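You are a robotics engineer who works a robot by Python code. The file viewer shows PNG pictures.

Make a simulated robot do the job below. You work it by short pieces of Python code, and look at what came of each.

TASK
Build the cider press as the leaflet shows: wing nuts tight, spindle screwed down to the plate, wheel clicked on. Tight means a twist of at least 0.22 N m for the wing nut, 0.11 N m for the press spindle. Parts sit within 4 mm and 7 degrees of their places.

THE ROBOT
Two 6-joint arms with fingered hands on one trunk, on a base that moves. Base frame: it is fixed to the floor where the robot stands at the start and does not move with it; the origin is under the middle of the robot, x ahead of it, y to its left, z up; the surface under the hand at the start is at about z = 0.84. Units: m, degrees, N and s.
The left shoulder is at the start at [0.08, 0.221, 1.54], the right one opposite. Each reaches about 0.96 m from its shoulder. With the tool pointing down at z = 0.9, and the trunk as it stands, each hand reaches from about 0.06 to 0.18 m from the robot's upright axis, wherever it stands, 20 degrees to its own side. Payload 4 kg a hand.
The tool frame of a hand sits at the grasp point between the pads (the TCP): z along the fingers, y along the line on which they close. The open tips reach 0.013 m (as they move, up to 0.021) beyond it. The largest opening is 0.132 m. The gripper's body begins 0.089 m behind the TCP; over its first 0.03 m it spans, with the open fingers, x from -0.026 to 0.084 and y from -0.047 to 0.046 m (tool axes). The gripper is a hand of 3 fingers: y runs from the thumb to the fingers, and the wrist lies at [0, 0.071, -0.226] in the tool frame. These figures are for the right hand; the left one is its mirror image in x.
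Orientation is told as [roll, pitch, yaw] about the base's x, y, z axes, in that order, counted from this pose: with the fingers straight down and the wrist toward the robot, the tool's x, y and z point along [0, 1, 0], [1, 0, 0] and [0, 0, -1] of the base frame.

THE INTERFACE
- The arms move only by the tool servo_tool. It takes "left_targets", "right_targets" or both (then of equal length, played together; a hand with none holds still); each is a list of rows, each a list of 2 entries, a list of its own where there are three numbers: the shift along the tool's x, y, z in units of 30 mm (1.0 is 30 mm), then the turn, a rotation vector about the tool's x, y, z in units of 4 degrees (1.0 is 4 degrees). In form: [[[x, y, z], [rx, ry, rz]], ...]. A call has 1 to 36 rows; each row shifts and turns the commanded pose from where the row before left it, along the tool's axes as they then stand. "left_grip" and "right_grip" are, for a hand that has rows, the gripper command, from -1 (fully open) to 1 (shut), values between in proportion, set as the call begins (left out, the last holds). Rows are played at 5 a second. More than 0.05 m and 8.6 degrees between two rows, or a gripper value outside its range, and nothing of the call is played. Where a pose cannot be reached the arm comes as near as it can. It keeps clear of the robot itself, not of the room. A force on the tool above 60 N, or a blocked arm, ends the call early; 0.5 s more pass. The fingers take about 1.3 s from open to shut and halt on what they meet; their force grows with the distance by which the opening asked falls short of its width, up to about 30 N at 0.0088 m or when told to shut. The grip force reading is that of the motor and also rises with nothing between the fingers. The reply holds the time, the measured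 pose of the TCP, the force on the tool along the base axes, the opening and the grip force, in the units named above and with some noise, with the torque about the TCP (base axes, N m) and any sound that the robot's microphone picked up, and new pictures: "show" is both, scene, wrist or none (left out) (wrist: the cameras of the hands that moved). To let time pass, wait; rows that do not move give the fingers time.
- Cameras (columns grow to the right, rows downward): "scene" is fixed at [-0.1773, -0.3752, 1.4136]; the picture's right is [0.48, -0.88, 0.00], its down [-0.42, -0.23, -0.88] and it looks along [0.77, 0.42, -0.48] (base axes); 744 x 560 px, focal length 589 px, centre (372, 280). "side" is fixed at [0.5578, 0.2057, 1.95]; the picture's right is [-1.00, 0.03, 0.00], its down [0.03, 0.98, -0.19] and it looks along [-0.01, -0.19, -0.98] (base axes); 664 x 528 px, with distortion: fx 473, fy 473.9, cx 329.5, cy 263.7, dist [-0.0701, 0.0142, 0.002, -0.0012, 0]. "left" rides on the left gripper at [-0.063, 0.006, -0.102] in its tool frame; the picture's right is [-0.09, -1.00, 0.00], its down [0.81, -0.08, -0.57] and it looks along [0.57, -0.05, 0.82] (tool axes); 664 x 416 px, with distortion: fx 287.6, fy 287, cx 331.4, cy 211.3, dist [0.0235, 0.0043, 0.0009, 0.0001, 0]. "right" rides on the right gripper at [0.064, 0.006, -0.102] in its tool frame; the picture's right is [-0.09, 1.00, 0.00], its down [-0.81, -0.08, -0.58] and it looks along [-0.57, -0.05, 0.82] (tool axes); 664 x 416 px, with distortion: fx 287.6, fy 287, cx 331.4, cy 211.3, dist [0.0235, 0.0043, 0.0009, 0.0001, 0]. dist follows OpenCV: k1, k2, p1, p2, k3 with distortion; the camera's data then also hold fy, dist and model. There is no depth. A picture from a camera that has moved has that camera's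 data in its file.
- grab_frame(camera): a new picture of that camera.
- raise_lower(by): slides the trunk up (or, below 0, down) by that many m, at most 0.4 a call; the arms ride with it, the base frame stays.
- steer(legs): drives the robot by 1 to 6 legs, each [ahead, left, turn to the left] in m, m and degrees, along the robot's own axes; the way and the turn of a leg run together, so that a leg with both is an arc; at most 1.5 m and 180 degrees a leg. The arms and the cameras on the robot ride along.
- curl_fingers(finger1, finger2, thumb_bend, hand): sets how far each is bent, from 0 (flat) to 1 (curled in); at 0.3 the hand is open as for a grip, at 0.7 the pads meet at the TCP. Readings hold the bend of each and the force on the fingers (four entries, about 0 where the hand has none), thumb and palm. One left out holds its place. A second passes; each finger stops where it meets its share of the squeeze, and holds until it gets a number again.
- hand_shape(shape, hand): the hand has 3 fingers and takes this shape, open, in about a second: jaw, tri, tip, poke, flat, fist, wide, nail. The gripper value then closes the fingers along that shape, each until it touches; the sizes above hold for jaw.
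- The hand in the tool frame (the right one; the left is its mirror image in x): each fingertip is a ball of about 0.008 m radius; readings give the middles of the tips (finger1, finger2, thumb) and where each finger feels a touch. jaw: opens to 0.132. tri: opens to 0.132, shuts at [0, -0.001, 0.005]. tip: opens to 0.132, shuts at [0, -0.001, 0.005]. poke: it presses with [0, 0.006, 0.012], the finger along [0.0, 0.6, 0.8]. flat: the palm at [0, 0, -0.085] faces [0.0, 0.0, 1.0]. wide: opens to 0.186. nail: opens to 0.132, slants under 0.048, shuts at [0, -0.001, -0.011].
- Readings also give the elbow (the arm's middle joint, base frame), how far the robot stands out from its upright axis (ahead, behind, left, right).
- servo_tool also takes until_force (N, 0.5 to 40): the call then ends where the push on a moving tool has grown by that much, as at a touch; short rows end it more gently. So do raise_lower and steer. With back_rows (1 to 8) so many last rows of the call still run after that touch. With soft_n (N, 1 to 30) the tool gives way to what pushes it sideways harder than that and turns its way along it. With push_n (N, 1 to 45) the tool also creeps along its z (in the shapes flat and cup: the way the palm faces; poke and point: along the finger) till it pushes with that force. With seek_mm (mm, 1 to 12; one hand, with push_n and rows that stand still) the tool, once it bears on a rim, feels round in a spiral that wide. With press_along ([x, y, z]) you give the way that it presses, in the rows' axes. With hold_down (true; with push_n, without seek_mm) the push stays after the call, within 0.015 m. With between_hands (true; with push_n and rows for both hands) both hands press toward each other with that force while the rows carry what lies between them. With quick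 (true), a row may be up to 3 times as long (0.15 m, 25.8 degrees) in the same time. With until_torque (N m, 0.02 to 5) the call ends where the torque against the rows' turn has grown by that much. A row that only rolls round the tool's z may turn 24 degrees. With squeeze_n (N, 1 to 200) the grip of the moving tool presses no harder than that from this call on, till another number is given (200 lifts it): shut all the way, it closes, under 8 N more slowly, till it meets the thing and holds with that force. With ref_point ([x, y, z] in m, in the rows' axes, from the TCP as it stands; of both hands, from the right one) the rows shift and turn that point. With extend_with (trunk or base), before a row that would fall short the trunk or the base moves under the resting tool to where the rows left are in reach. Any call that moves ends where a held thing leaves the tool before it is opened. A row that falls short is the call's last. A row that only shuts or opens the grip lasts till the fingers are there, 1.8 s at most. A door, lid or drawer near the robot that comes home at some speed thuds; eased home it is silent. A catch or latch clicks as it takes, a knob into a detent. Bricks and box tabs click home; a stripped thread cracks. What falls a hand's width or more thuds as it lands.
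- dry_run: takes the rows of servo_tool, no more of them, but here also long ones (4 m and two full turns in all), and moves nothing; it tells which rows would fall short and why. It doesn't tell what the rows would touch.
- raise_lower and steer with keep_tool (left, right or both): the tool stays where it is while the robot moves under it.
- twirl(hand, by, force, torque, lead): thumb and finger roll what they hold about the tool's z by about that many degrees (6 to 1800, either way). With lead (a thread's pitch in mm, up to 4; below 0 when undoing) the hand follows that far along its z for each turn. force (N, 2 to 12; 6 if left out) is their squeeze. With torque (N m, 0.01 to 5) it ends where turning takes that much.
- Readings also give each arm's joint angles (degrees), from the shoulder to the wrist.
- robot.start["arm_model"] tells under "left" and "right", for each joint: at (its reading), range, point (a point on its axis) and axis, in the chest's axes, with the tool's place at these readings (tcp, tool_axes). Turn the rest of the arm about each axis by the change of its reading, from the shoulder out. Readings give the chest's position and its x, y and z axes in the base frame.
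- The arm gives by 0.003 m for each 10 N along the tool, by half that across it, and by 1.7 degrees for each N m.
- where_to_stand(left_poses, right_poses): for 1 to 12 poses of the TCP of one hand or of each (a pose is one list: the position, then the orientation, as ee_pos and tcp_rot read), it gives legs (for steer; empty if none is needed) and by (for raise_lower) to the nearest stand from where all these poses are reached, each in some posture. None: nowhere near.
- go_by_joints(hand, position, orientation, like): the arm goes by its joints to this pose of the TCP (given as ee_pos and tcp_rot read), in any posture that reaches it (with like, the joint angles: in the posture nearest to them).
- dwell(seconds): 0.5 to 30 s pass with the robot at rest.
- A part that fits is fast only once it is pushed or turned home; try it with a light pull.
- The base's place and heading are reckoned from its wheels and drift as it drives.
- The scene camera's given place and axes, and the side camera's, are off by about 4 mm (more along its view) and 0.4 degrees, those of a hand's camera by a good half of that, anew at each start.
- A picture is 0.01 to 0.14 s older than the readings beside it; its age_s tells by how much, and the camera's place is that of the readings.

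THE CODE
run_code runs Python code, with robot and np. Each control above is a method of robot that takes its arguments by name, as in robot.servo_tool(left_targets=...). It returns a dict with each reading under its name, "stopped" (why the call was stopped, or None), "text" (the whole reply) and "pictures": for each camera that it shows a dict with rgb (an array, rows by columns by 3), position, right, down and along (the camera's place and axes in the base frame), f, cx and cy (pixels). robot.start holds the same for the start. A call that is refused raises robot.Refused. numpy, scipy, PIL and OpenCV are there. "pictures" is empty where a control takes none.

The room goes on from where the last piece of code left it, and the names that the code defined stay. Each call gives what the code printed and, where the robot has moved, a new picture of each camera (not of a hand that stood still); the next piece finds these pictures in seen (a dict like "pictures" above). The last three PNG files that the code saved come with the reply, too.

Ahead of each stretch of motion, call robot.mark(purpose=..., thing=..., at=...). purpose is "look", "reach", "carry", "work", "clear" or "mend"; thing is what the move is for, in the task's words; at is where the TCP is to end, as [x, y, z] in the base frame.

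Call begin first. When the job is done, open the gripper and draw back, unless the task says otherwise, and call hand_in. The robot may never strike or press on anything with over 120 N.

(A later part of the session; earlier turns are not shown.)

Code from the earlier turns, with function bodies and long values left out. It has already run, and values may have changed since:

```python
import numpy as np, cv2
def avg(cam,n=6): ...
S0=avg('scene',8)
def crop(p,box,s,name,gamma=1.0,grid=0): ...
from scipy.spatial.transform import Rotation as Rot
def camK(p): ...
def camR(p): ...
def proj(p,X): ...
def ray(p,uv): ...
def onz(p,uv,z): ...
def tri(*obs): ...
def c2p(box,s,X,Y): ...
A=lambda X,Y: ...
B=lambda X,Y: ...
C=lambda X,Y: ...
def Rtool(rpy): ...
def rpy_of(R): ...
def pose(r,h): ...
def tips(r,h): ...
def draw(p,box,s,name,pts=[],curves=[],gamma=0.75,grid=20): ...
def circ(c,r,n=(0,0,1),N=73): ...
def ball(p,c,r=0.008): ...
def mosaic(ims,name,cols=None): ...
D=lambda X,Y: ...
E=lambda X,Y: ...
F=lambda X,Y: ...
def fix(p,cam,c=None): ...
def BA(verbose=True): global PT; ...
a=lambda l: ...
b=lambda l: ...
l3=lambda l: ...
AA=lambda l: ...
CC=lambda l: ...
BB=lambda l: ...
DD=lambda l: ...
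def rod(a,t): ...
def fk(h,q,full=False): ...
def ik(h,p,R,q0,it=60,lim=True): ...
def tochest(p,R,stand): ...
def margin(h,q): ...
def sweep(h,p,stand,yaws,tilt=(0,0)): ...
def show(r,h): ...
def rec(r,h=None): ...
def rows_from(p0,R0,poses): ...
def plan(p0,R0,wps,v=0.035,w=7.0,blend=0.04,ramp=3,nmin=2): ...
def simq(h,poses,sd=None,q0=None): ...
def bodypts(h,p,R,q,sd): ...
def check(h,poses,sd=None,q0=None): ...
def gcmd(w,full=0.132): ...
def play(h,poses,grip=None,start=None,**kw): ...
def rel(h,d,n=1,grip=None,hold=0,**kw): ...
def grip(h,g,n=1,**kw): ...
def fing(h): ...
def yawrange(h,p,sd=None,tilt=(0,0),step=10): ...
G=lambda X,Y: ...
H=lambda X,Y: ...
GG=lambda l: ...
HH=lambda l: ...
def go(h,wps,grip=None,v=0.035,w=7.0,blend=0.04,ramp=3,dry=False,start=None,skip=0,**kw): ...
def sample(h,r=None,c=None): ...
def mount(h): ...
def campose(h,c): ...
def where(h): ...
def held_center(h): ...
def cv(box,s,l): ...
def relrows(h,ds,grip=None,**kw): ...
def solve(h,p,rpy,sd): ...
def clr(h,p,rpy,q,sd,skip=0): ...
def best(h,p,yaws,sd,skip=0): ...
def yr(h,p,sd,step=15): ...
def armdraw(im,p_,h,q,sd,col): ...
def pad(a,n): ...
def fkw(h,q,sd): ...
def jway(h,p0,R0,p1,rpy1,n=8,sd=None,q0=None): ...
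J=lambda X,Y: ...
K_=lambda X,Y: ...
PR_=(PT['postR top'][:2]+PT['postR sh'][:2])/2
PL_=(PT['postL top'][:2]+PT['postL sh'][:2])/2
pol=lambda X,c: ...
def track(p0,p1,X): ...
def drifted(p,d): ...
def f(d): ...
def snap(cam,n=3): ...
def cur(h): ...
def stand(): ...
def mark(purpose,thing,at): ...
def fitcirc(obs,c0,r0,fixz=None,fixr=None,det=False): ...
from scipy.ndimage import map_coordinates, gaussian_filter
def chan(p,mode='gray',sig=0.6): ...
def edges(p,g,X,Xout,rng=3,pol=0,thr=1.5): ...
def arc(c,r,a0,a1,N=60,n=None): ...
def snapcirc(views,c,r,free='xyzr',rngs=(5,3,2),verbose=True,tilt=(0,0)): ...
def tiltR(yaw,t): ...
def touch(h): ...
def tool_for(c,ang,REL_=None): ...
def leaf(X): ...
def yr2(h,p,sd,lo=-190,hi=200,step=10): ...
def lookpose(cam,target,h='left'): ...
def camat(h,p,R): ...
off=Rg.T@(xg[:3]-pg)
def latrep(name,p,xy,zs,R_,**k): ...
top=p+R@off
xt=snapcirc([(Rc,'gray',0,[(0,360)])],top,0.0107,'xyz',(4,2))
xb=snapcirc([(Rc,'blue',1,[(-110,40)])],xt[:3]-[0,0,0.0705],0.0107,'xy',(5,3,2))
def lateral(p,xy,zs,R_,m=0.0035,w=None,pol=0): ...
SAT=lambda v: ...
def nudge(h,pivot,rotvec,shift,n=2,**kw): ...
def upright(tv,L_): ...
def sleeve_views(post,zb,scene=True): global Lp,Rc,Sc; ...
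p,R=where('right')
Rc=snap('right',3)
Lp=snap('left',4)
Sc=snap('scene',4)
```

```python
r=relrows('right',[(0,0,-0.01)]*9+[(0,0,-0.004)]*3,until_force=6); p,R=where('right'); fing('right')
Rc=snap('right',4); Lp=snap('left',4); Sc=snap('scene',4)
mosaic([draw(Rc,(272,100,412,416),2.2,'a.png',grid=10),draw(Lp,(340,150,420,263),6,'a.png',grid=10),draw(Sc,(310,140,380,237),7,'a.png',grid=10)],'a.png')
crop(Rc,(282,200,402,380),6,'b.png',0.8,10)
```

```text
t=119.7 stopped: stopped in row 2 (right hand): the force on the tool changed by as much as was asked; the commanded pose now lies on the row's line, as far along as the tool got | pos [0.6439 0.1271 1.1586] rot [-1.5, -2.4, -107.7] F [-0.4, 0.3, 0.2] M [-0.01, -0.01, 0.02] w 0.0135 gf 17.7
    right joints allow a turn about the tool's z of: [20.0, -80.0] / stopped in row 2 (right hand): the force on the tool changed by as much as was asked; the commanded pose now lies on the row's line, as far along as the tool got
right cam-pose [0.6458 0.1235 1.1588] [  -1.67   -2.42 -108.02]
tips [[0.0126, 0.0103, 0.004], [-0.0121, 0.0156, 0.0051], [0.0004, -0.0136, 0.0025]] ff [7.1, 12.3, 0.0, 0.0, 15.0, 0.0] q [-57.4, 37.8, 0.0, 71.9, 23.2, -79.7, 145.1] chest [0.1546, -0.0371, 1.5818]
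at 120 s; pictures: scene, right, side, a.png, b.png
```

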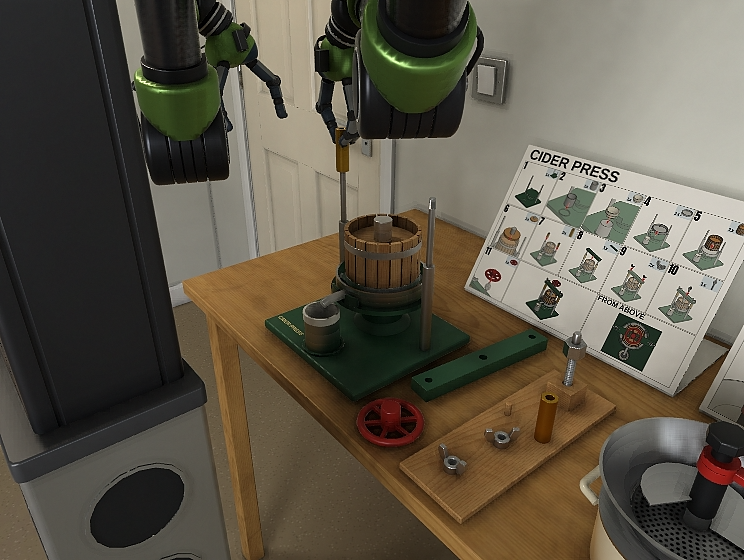

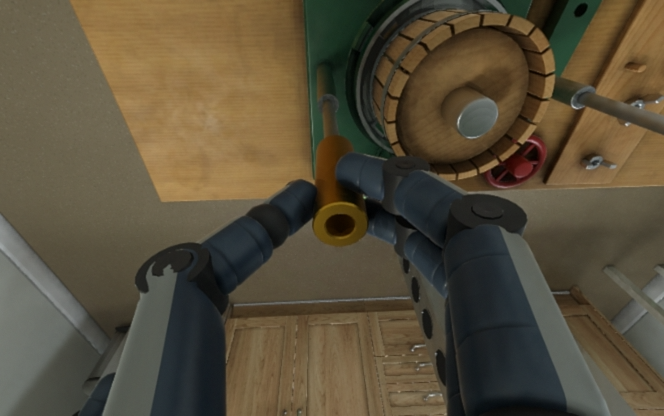

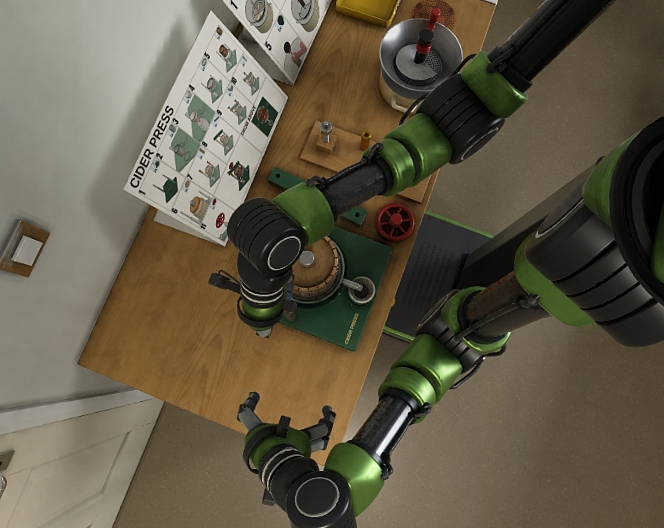

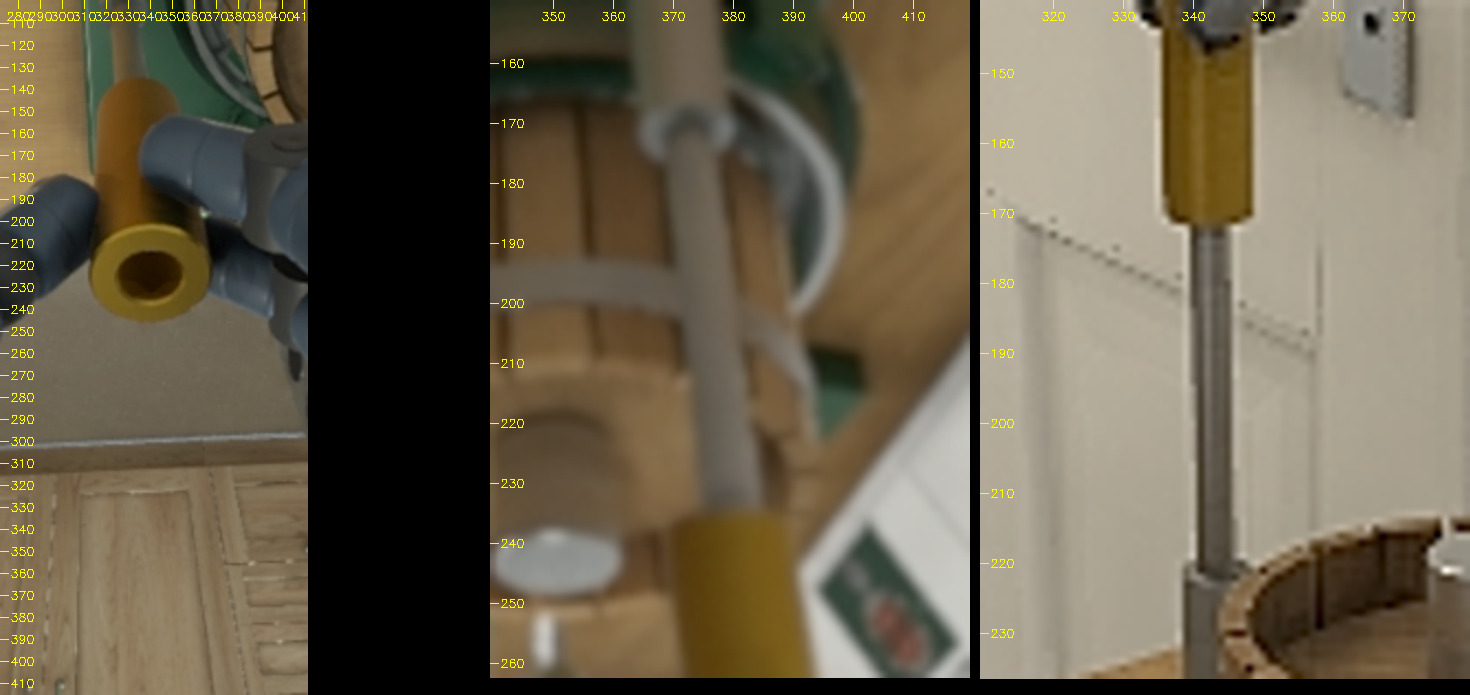

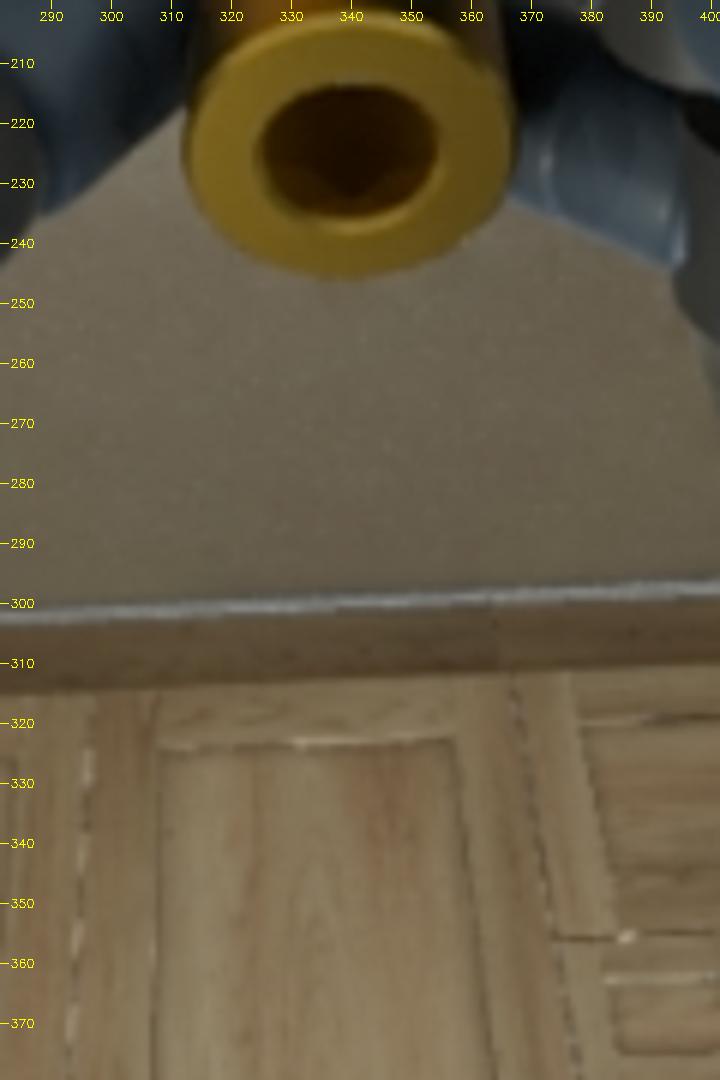

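```python
Rc=snap('right',5); Lp=snap('left',8); Sc=snap('scene',8)
for nm,p_ in (('scene',Sc),('left',Lp)):
    latrep(nm+' post',p_,PL_,np.linspace(1.045,1.095,6),0.005,m=0.003)
    latrep(nm+' sleeve',p_,PL_,np.linspace(1.104,1.139,8),0.0107,m=0.004,w=SAT,pol=-1)
    latrep(nm+' sleeve',p_,PL_,np.linspace(1.104,1.139,8),0.0107,m=0.003,w=lambda v:v[2],pol=1)
p,R=cur('right')
xt=snapcirc([(Rc,'gray',0,[(0,360)])],p+R@off,0.0107,'xyz',(4,2)); print(R.T@(xt[:3]-p))
xb=snapcirc([(Rc,'blue',1,[(-110,40)])],xt[:3]-[0,0,0.0705],0.0107,'xy',(5,3,2)); print('bottom-top',(xb[:3]-xt[:3]))
latrep('right post',Rc,xb[:2],np.linspace(1.02,1.06,6),0.005,m=0.003)
mosaic([draw(S0 if False else fix(S0,'scene'),(330,150,356,185),20,'a.png',grid=10),draw(fix(S0,'scene'),(420,190,446,225),20,'a.png',grid=10)],'a.png')
```

```text
scene post l [-0.52  0.85] c [0.6 0.5 0.7 0.6 0.4 0.3] w [ 8.8  8.9  9.8  9.8 10.   9.8]
scene sleeve l [-0.52  0.85] c [0.2 0.6 0.5 0.4 0.3 0.2 0.1 0. ] w [19.2 20.3 20.3 20.2 20.1 20.1 20.1 20. ]
scene sleeve l [-0.52  0.85] c [0.6 0.7 0.6 0.5 0.4 0.3 0.2 0.1] w [21.2 21.6 21.6 21.5 21.4 21.4 21.3 21.3]
left post l [ 1.   -0.02] c [ 1.5  0.7 -0.4  0.8  0.9  0.9] w [ 9.4  9.8 12.5 10.3 10.9 10.2]
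left sleeve l [ 1.   -0.02] c [ 1.8 -0.1 -0.   0.2  0.4  0.5  0.8  2.7] w [23.1 19.8 20.  20.1 20.  19.8 19.6 22.7]
left sleeve l [ 1.   -0.02] c [ 1.9 -1.5  0.   0.2  0.5  0.7  0.9  2. ] w [23.5 24.2 21.3 21.4 21.2 21.1 21.  23.2]
fit [0.6461 0.1214 1.1745 0.0107] tilt [0. 0.] n 82 med 0.20
[ 0.0005  0.0025 -0.0157]
fit [0.6424 0.1213 1.104  0.0107] tilt [0. 0.] n 37 med 0.20
bottom-top [-0.0037 -0.0001 -0.0705]
right post l [-0.28 -0.96] c [ 1.4 -0.7 -1.  -1.4 -0.5 -0.5] w [13.1 10.1  9.5  8.4 10.2 10.5]
at 120 s; pictures: a.png
```

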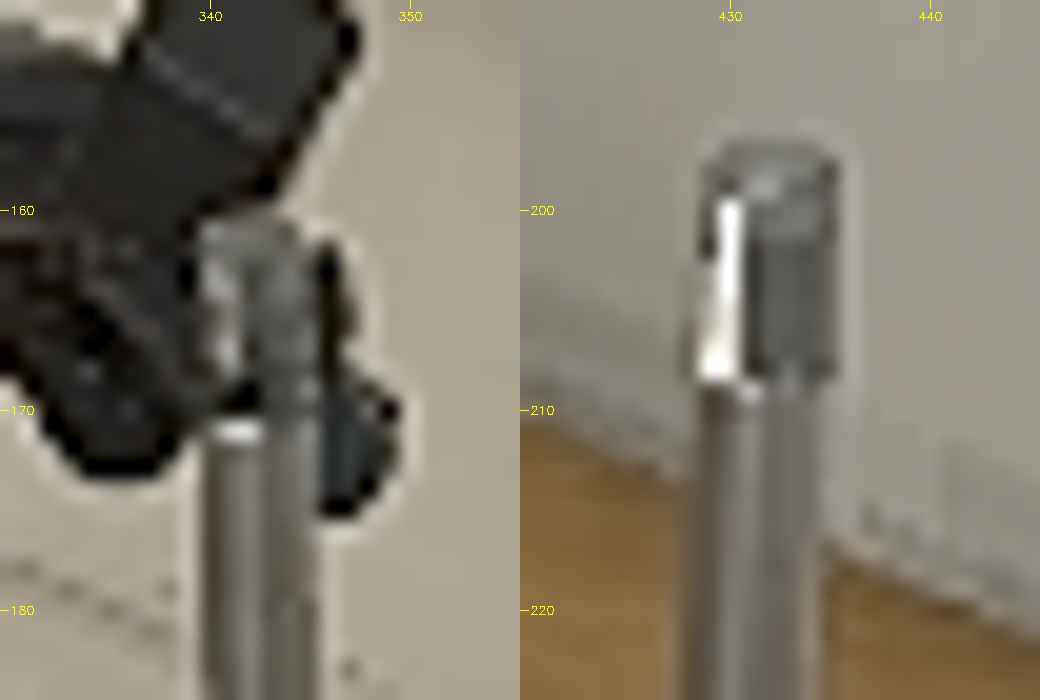

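```python
r=relrows('right',[(-0.0024,0,0.0005),(0,0,-0.002),(0,0,-0.004),(0,0,-0.006)]+[(0,0,-0.01)]*7+[(0,0,-0.004)]*4,until_force=6,squeeze_n=12); p,R=where('right'); fing('right')
Rc=snap('right',4); Lp=snap('left',4); Sc=snap('scene',4)
mosaic([draw(Rc,(272,100,412,416),2.2,'a.png',grid=20),draw(Lp,(340,150,420,263),6,'a.png',grid=10),draw(Sc,(310,140,380,237),7,'a.png',grid=10)],'a.png')
```

```text
t=124.9 stopped: stopped in row 15 (right hand): the force on the tool changed by as much as was asked; the commanded pose now lies on the row's line, as far along as the tool got | pos [0.6424 0.1265 1.0681] rot [-1.5, -2.4, -107.8] F [3.0, 0.4, -0.9] M [0.07, -0.01, -0.02] w 0.0122 gf 11.5
    right joints allow a turn about the tool's z of: [20.0, -60.0] / stopped in row 15 (right hand): the force on the tool changed by as much as was asked; the commanded pose now lies on the row's line, as far along as the tool got
right cam-pose [0.6435 0.1231 1.0678] [  -1.59   -2.43 -108.05]
tips [[0.0123, 0.0115, 0.0049], [-0.0121, 0.0156, 0.0051], [0.0002, -0.0143, 0.0038]] ff [6.1, 8.8, 0.0, 0.0, 11.0, 0.1] q [-57.4, 35.6, 0.0, 60.5, 24.8, -67.1, 139.3] chest [0.1544, -0.0372, 1.5819]
at 125 s; pictures: scene, right, side, a.png
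```

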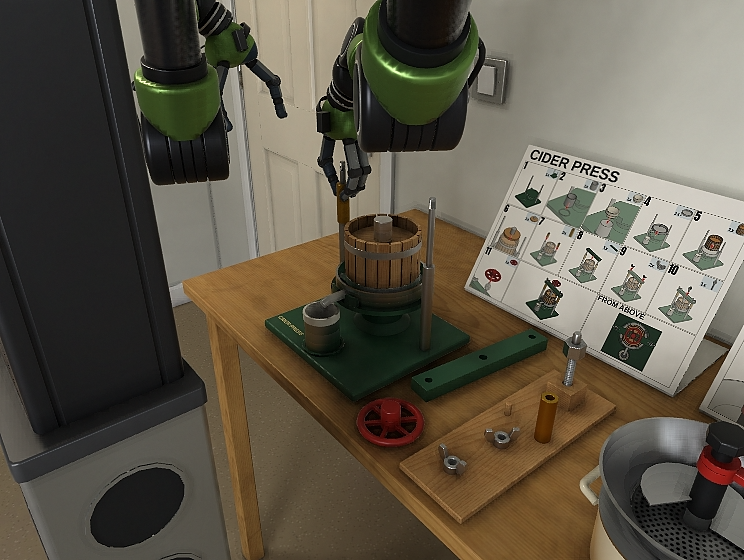

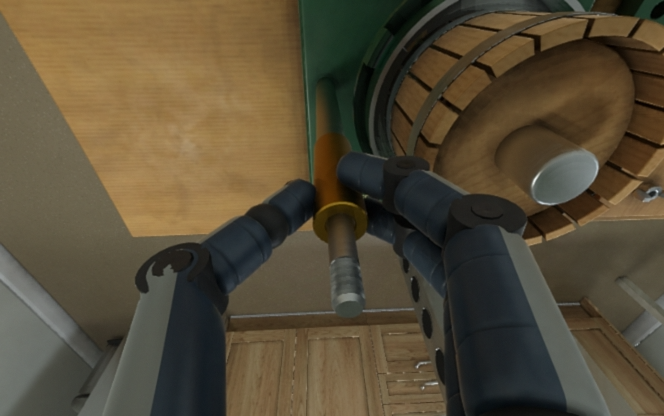

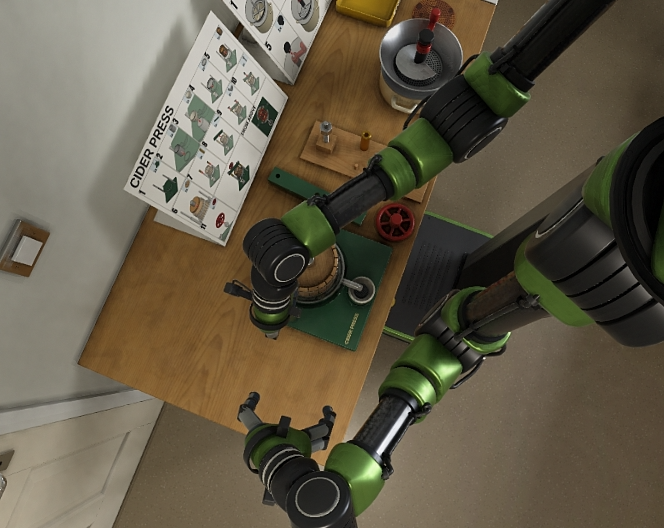

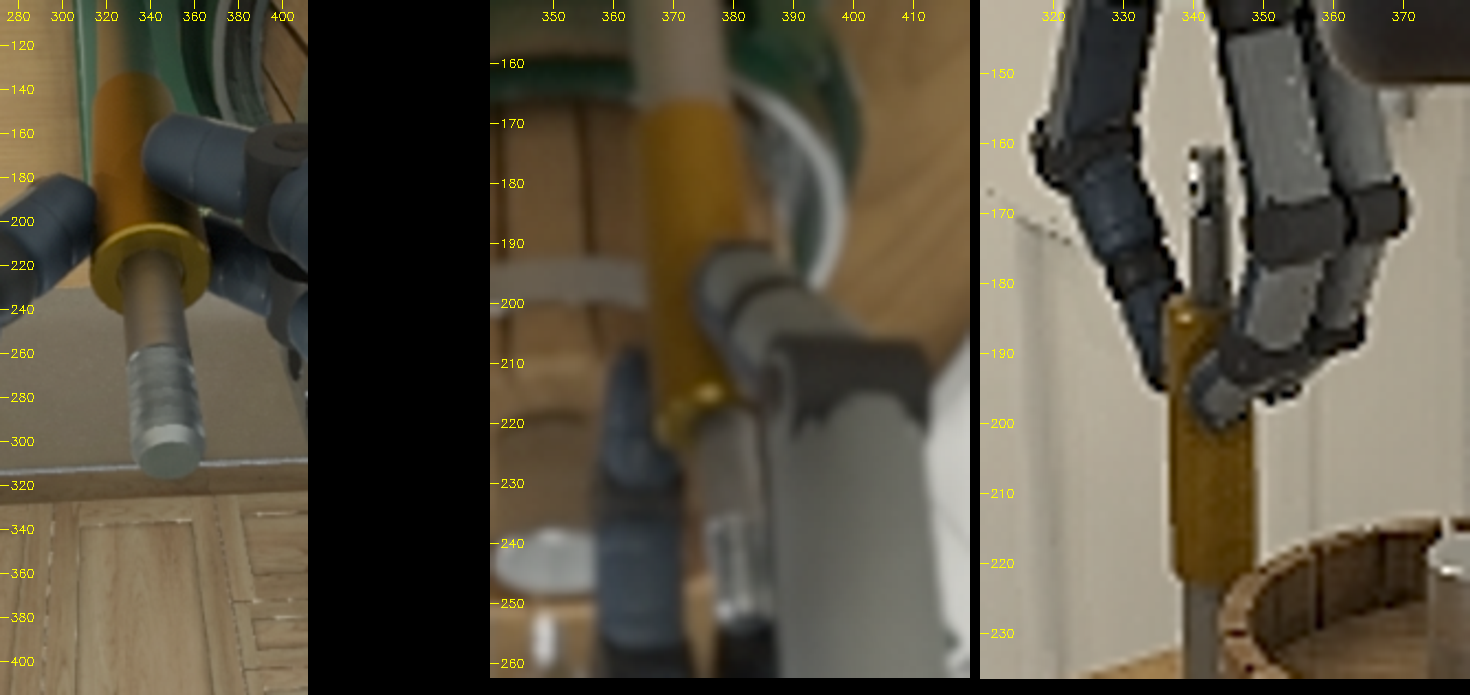

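```python
Rc=snap('right',10); R_postL=Rc
crop(Rc,(315,235,385,325),12,'a.png',0.9,10)
xt=snapcirc([(Rc,'gray',0,[(0,360)])],(0.6425,0.1215,1.0805),0.0107,'xyz',(3,2)); print(R.T@(xt[:3]-p))
latrep('post',Rc,xt[:2],np.linspace(1.088,1.112,9),0.005,m=0.0015)
mark('clear','sleeve',(p[0],p[1],1.15))
r=grip('right',gcmd(0.042)); p,R=where('right')
SL2r=np.array([0.4567,-0.2952])
mark('reach','sleeve',(*SL2r,0.908))
W=[((p[0],p[1],1.16),(0,0,-108)),((0.53,-0.02,1.17),(0,0,-115)),((0.465,-0.22,1.06),(0,0,-125)),((*SL2r,0.99),(0,0,-128)),((*SL2r,0.955),(0,0,-128))]
r=go('right',W,blend=[0.03,0.06,0.06,0.03]); p,R=where('right')
Rc=snap('right')
xs=snapcirc([(Rc,'gray',0,[(0,360)])],(*SL2r,0.9195),0.0107,'xy',(6,3,2))
draw(Rc,(232,60,452,240),5,'b.png',[],[circ(xs[:3],xs[3])]);
```

```text
fit [0.6424 0.1215 1.0813 0.0107] tilt [0. 0.] n 79 med 0.21
[-0.0009  0.0025 -0.0133]
post l [-0.3  -0.96] c [-0.1 -0.1 -0.3 -0.2  0.3 -0.3  0.3  0.6  0.3] w [10.  10.6  9.9  9.7  8.8 10.   7.6  8.1  8.6]
t=126.1 stopped: None | pos [0.6418 0.1271 1.0673] rot [-1.6, -2.4, -107.8] F [0.5, 0.2, 0.3] M [0.0, -0.01, 0.0] w 0.0425 gf 0.0
    right joints allow a turn about the tool's z of: [20.0, -60.0]
right cam-pose [0.6424 0.124  1.0665] [  -1.52   -2.41 -108.  ]
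rows 22 unreach [] min margin 22 post clear 0.020 q end [ -7. -14. 106.  38. -78. 108.]
t=131.0 stopped: None | pos [ 0.4575 -0.2942  0.9546] rot [0.0, 0.0, -127.7] F [0.9, 0.7, -0.6] M [0.0, -0.01, -0.01] w 0.0419 gf 0.1
    right joints allow a turn about the tool's z of: [50.0, -60.0]
right cam-pose [ 0.4567 -0.2959  0.955 ] [   0.07    0.11 -127.91]
fit [ 0.458  -0.2954  0.9195  0.0107] tilt [0. 0.] n 76 med 0.27
at 131 s; pictures: scene, right, side, a.png, b.png
```

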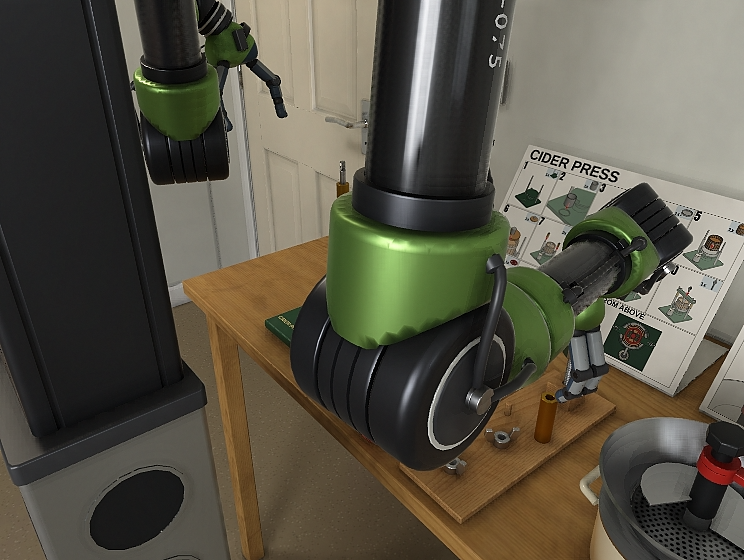

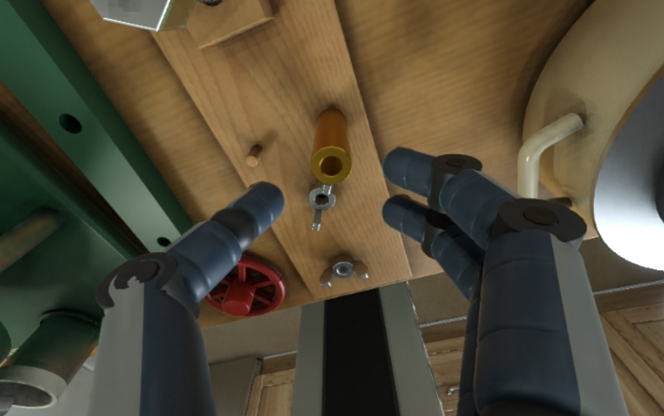

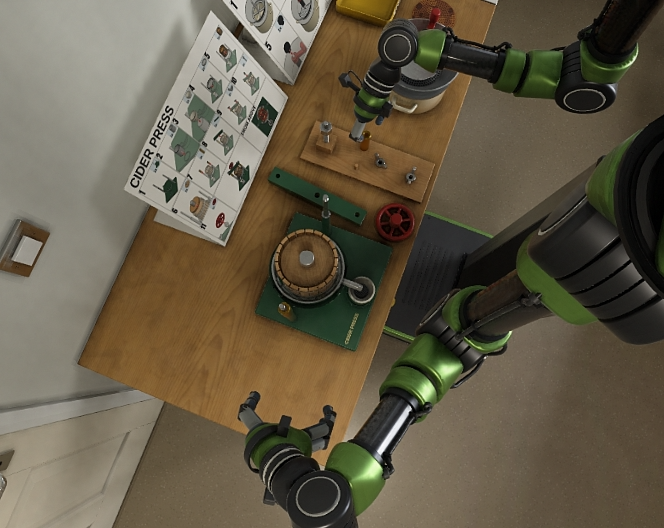

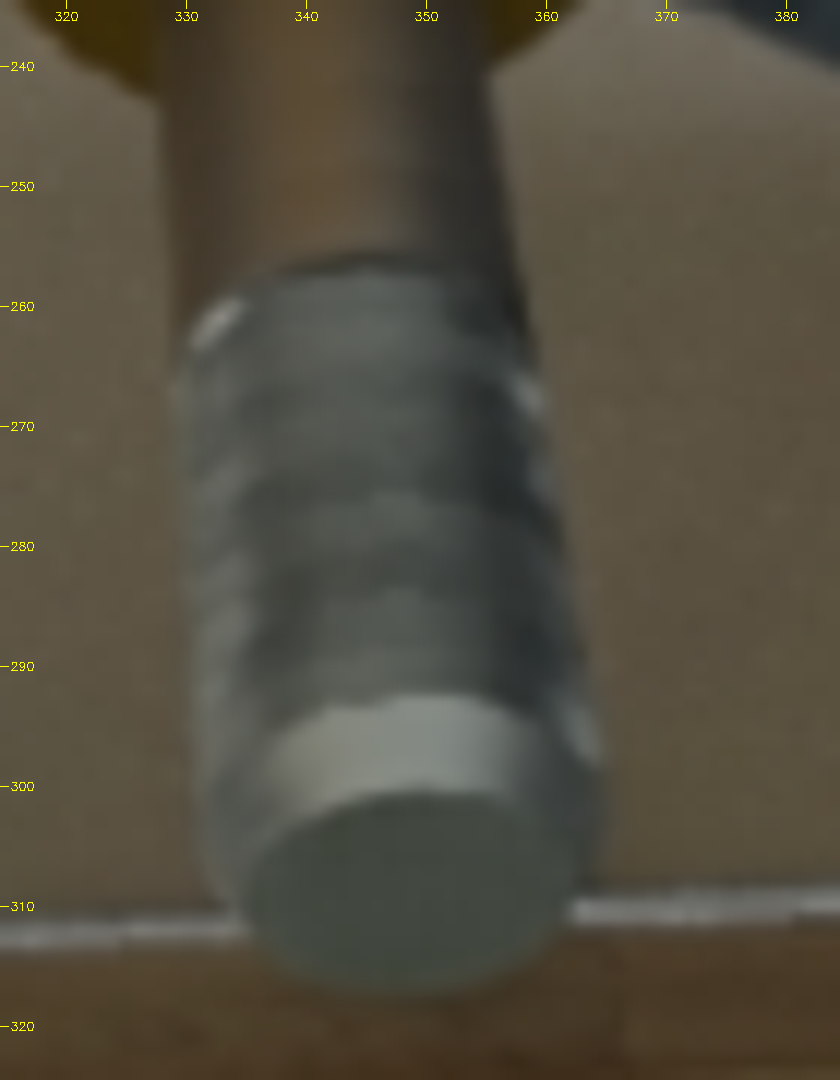

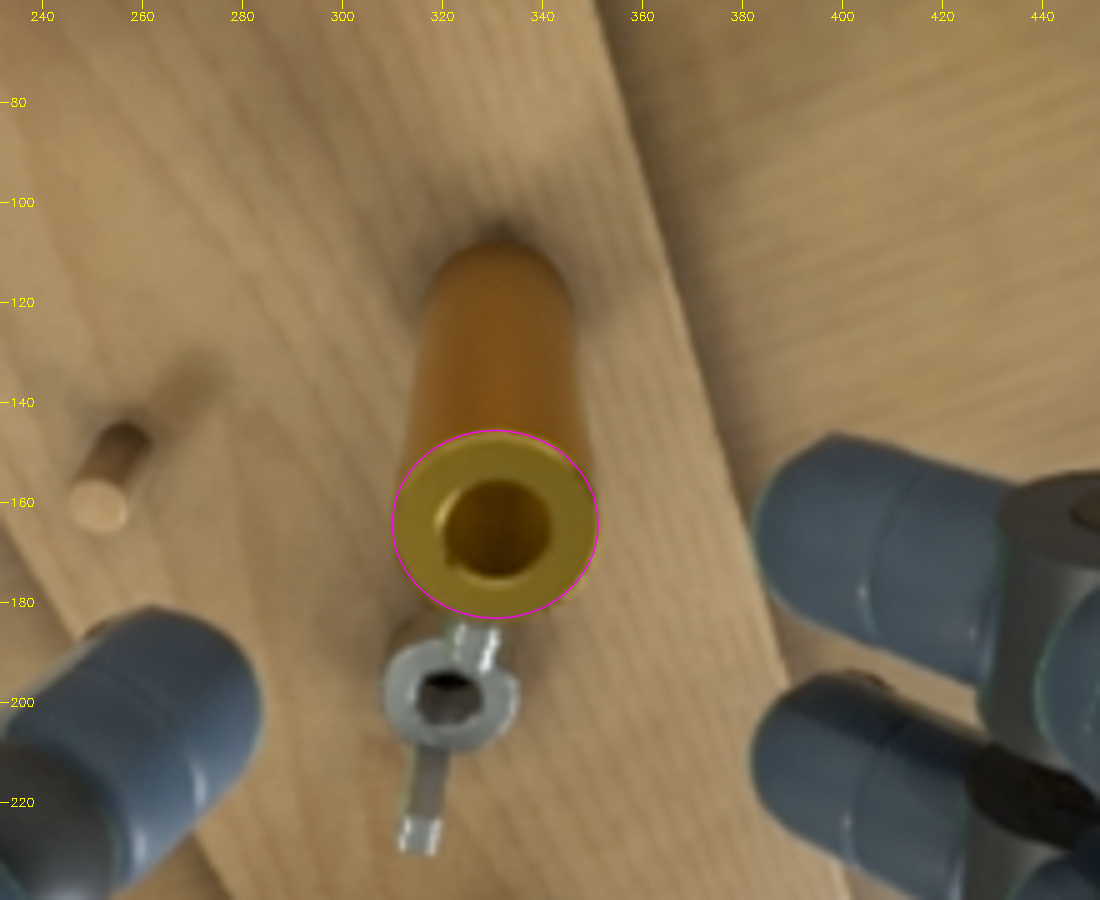

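```python
Rp=tiltR(-128,-2.8); tgt=np.r_[xs[:2],0.903]-Rp@[0.001,0.0022,0.005]
r=go('right',[(tgt,Rp)],v=0.02,ramp=2)
r=grip('right',1,squeeze_n=16); fing('right'); pg,Rg=where('right'); print(held_center('right'))
Rg_=snap('right'); xg=snapcirc([(Rg_,'gray',0,[(0,360)])],xs[:3],0.0107,'xyz',(5,3,2)); off=Rg.T@(xg[:3]-pg)
xb=snapcirc([(Rg_,'blue',1,[(-120,20)])],xg[:3]-[0,0,0.0705],0.0107,'xy',(5,3,2)); bot=Rg.T@(xb[:3]-pg); print(off,bot,xb[:3]-xg[:3])
Rq=tiltR(-120,-2.8); PRr=PR_+[0.001,0.0005]; tgt=np.r_[PRr,1.1245]-Rq@bot
mark('carry','sleeve',(tgt[0],tgt[1],1.067))
W=[(pg+[0,0,0.07],Rp),((0.50,-0.20,1.13),tiltR(-123,-2.8)),(tgt+[-0.005,-0.015,0.022],Rq),(tgt,Rq)]
r=go('right',W,blend=[0.035,0.06,0.012]); fing('right'); p,R=where('right')
Rc=snap('right',5); Lp=snap('left',8); Sc=snap('scene',6)
xt=snapcirc([(Rc,'gray',0,[(0,360)])],p+R@off,0.0107,'xyz',(4,2)); print(R.T@(xt[:3]-p))
xb=snapcirc([(Rc,'blue',1,[(-110,30)])],xt[:3]-[0,0,0.0705],0.0107,'xy',(5,3,2)); print('bottom-top',(xb[:3]-xt[:3]))
mosaic([draw(Rc,(282,70,392,250),4,'a.png',[],[circ(xt[:3],0.0107),circ(xb[:3],0.0107),circ((*xb[:2],1.103),0.005),circ((*xb[:2],1.01),0.0085)],grid=10),draw(Lp,(310,280,370,370),8,'a.png',grid=10),draw(Sc,(395,140,465,240),7,'a.png',grid=10)],'a.png')
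```

```text
rows 5 unreach [] min margin 38 post clear 0.183 q end [ -9. -12.  97.  36. -71. 107.]
t=132.3 stopped: None | pos [ 0.4582 -0.2908  0.9089] rot [-0.1, -2.9, -127.7] F [0.2, 0.2, 0.4] M [0.01, 0.01, -0.02] w 0.0419 gf 0.0
    right joints allow a turn about the tool's z of: [40.0, -70.0]
t=134.2 stopped: None | pos [ 0.458  -0.2908  0.9085] rot [-0.1, -2.9, -127.7] F [-0.3, -0.3, -0.1] M [0.04, -0.01, 0.0] w 0.0129 gf 11.8
    right joints allow a turn about the tool's z of: [40.0, -70.0]
tips [[0.012, 0.015, 0.0051], [-0.0119, 0.0132, 0.0049], [0.0001, -0.0133, 0.0041]] ff [4.8, 6.0, 0.1, 0.0, 10.4, 0.0] q [-9.8, -13.0, 0.0, 97.5, 35.5, -70.8, 106.9] chest [0.1519, -0.0374, 1.5809]
right cam-pose [ 0.4577 -0.2926  0.9076] [  -0.09   -2.92 -127.88]
(array([0.0009, 0.003 ]), np.float64(0.016340976108670864))
fit [ 0.4582 -0.296   0.9205  0.0107] tilt [0. 0.] n 87 med 0.25
fit [ 0.4575 -0.2955  0.85    0.0107] tilt [0. 0.] n 34 med 0.04
[ 0.0025  0.003  -0.0127] [ 0.0017 -0.0005  0.0577] [-0.0008  0.0004 -0.0705]
rows 15 unreach [] min margin 14 post clear 0.126 q end [-43.  14. 114.  23. -98. 150.]
t=137.6 stopped: None | pos [ 0.5591 -0.0721  1.1818] rot [0.0, -3.0, -120.0] F [0.5, -0.4, -1.8] M [-0.02, 0.02, 0.01] w 0.0128 gf 15.8
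    right joints allow a turn about the tool's z of: [20.0, -40.0]
tips [[0.0118, 0.0148, 0.0045], [-0.0119, 0.0132, 0.0049], [0.0001, -0.0133, 0.0041]] ff [7.1, 8.4, 0.0, 0.1, 14.3, 0.0] q [-43.6, 13.7, 0.0, 115.2, 22.6, -97.7, 150.3] chest [0.1535, -0.0374, 1.5819]
right cam-pose [ 0.5596 -0.0744  1.1828] [  -0.01   -2.92 -120.2 ]
fit [ 0.5597 -0.0772  1.1946  0.0107] tilt [0. 0.] n 89 med 0.22
[ 0.0015  0.003  -0.0117]
fit [ 0.5609 -0.0768  1.1241  0.0107] tilt [0. 0.] n 31 med 0.22
bottom-top [ 0.0012  0.0004 -0.0705]
at 138 s; pictures: scene, right, side, a.png
```

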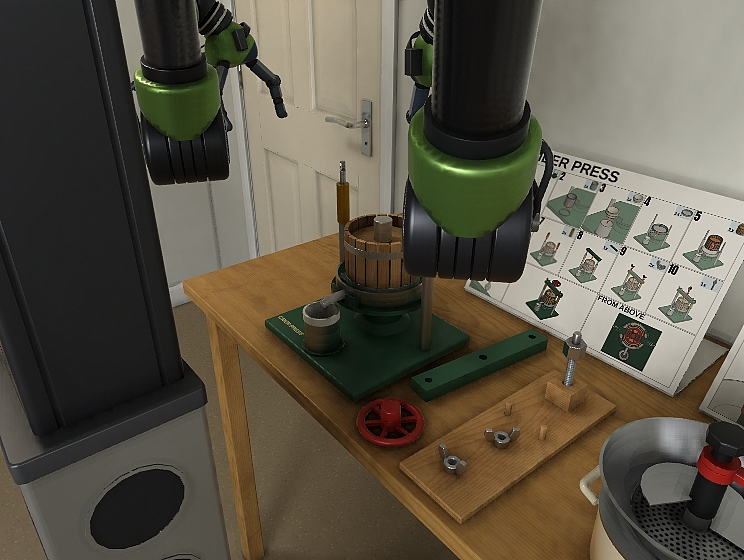

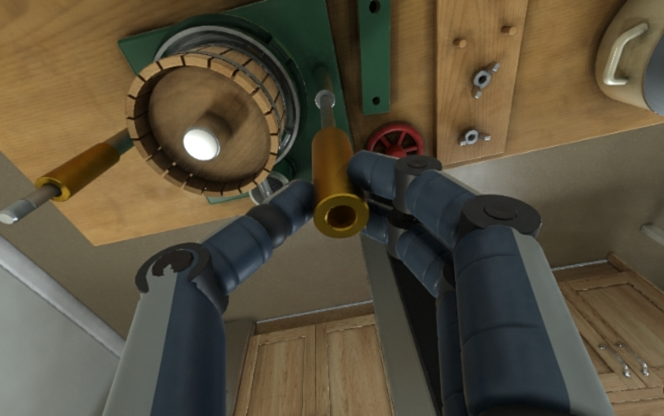

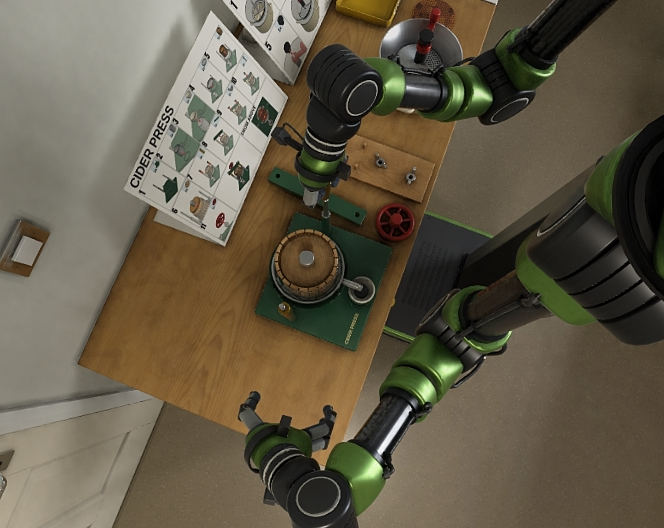

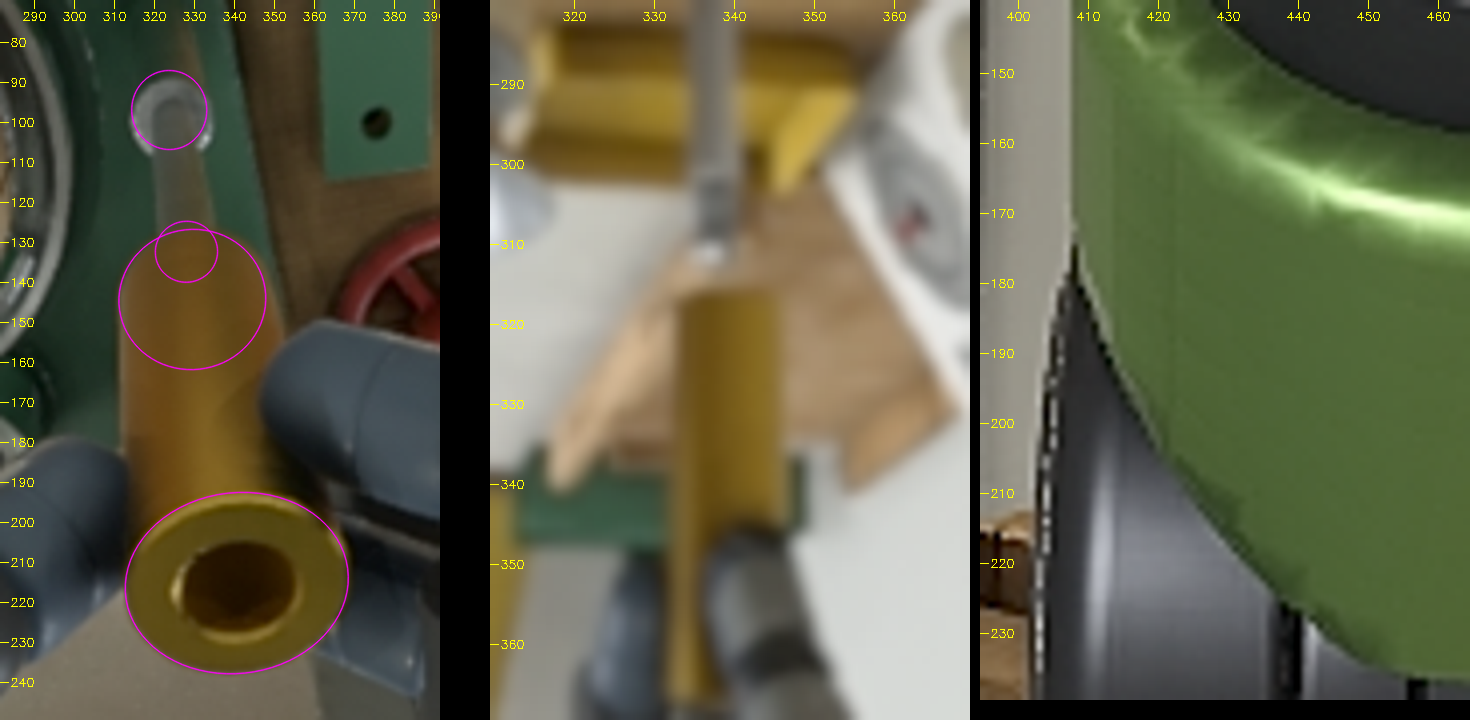

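```python
xs_=snapcirc([(Rc,'red',-1,[(-170,110)])],(*(xb[:2]+[-0.002,0]),1.0105),0.0088,'xyr',(3,2))
l1,z_,c1=latrep('right post',Rc,xs_[:2],np.linspace(1.035,1.085,8),0.005,m=0.002,w=lambda v:v[0]-v[1],pol=-1)
l2,z_,c2=latrep('left post',Lp,PR_,np.linspace(1.075,1.11,8),0.005,m=0.004,w=SAT,pol=1)
l3_,z_,c3=latrep('left sleeve',Lp,PR_,np.linspace(1.128,1.168,8),0.0107,m=0.006,w=lambda v:v[2],pol=1)
print('right cam: post - sleeve',(xs_[:2]+np.median(c1)*l1-xb[:2])*1000,' left cam along',l2,(np.median(c2)-np.polyfit(z_-1.124,c3,1)[1])*1000,'tilt',np.degrees(np.polyfit(z_,c3,1)[0]))
```

```text
fit [ 0.5586 -0.0761  1.0105  0.0092] tilt [0. 0.] n 70 med 0.05
right post l [-0.48 -0.88] c [-0.3 -0.1  0.1 -0.1 -0.3 -0.2  0.1 -0.3] w [10.3 10.7  9.8 10.2 10.5 10.6 10.6 10. ]
left post l [ 0.98 -0.18] c [-0.3 -0.1  0.5  0.1 -0.2 -0.  -0.9 -0.2] w [11.5 10.2  9.  10.2 12.6 12.3 10.9  8.2]
left sleeve l [ 0.98 -0.18] c [1.7 1.6 1.5 1.2 1.1 4.8 5.1 3.2] w [20.7 20.8 21.1 20.9 20.5 21.6 21.3 18.6]
right cam: post - sleeve [-2.2764  0.8333]  left cam along [ 0.9828 -0.1847] -0.7606250000005677 tilt 4.532931722936203
at 138 s; pictures: none, as the robot has not moved
```

```python
def insert(h,pivot,rotvec,shift,downs,**kw):
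    p,R=cur(h); Q=Rot.from_rotvec(rotvec).as_matrix(); p1=np.array(pivot)+Q@(p-pivot)+np.array(shift); R1=Q@R
    ps=[(p1,R1)]+[(p1-[0,0,d],R1) for d in np.cumsum(downs)]; check(h,ps)
    return play(h,ps,**kw)
r=insert('right',xb[:3],upright((0.0013,0.0003),0.0705),(-0.0019,0.0007,-0.002),[0.002,0.002,0.002,0.003,0.004,0.005,0.006]+[0.01]*8+[0.004]*3,until_force=5,squeeze_n=12); p,R=where('right'); fing('right')
Rc=snap('right',4); Lp=snap('left',6)
mosaic([draw(Rc,(272,80,412,330),3,'a.png',grid=20),draw(Lp,(310,235,370,355),6,'a.png',grid=10)],'a.png')
```

```text
rows 19 unreach [] min margin 17 post clear 0.013 q end [-43.   8. 102.  23. -81. 143.]
t=143.9 stopped: stopped in row 19 (right hand): the force on the tool changed by as much as was asked; the commanded pose now lies on the row's line, as far along as the tool got | pos [ 0.5574 -0.0714  1.0675] rot [-0.9, -3.3, -119.9] F [-1.2, -1.5, 0.5] M [-0.02, 0.0, -0.02] w 0.0123 gf 11.2
    right joints allow a turn about the tool's z of: [20.0, -60.0] / stopped in row 19 (right hand): the force on the tool changed by as much as was asked; the commanded pose now lies on the row's line, as far along as the tool got
right cam-pose [ 0.5606 -0.0738  1.0677] [  -0.97   -3.27 -120.14]
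tips [[0.0118, 0.0148, 0.0045], [-0.0119, 0.0132, 0.0049], [0.0003, -0.0149, 0.0039]] ff [6.3, 8.4, 0.0, 0.0, 11.2, 0.1] q [-43.6, 7.4, 0.0, 102.9, 23.1, -81.2, 143.6] chest [0.1532, -0.0375, 1.5818]
at 144 s; pictures: scene, right, side, a.png
```

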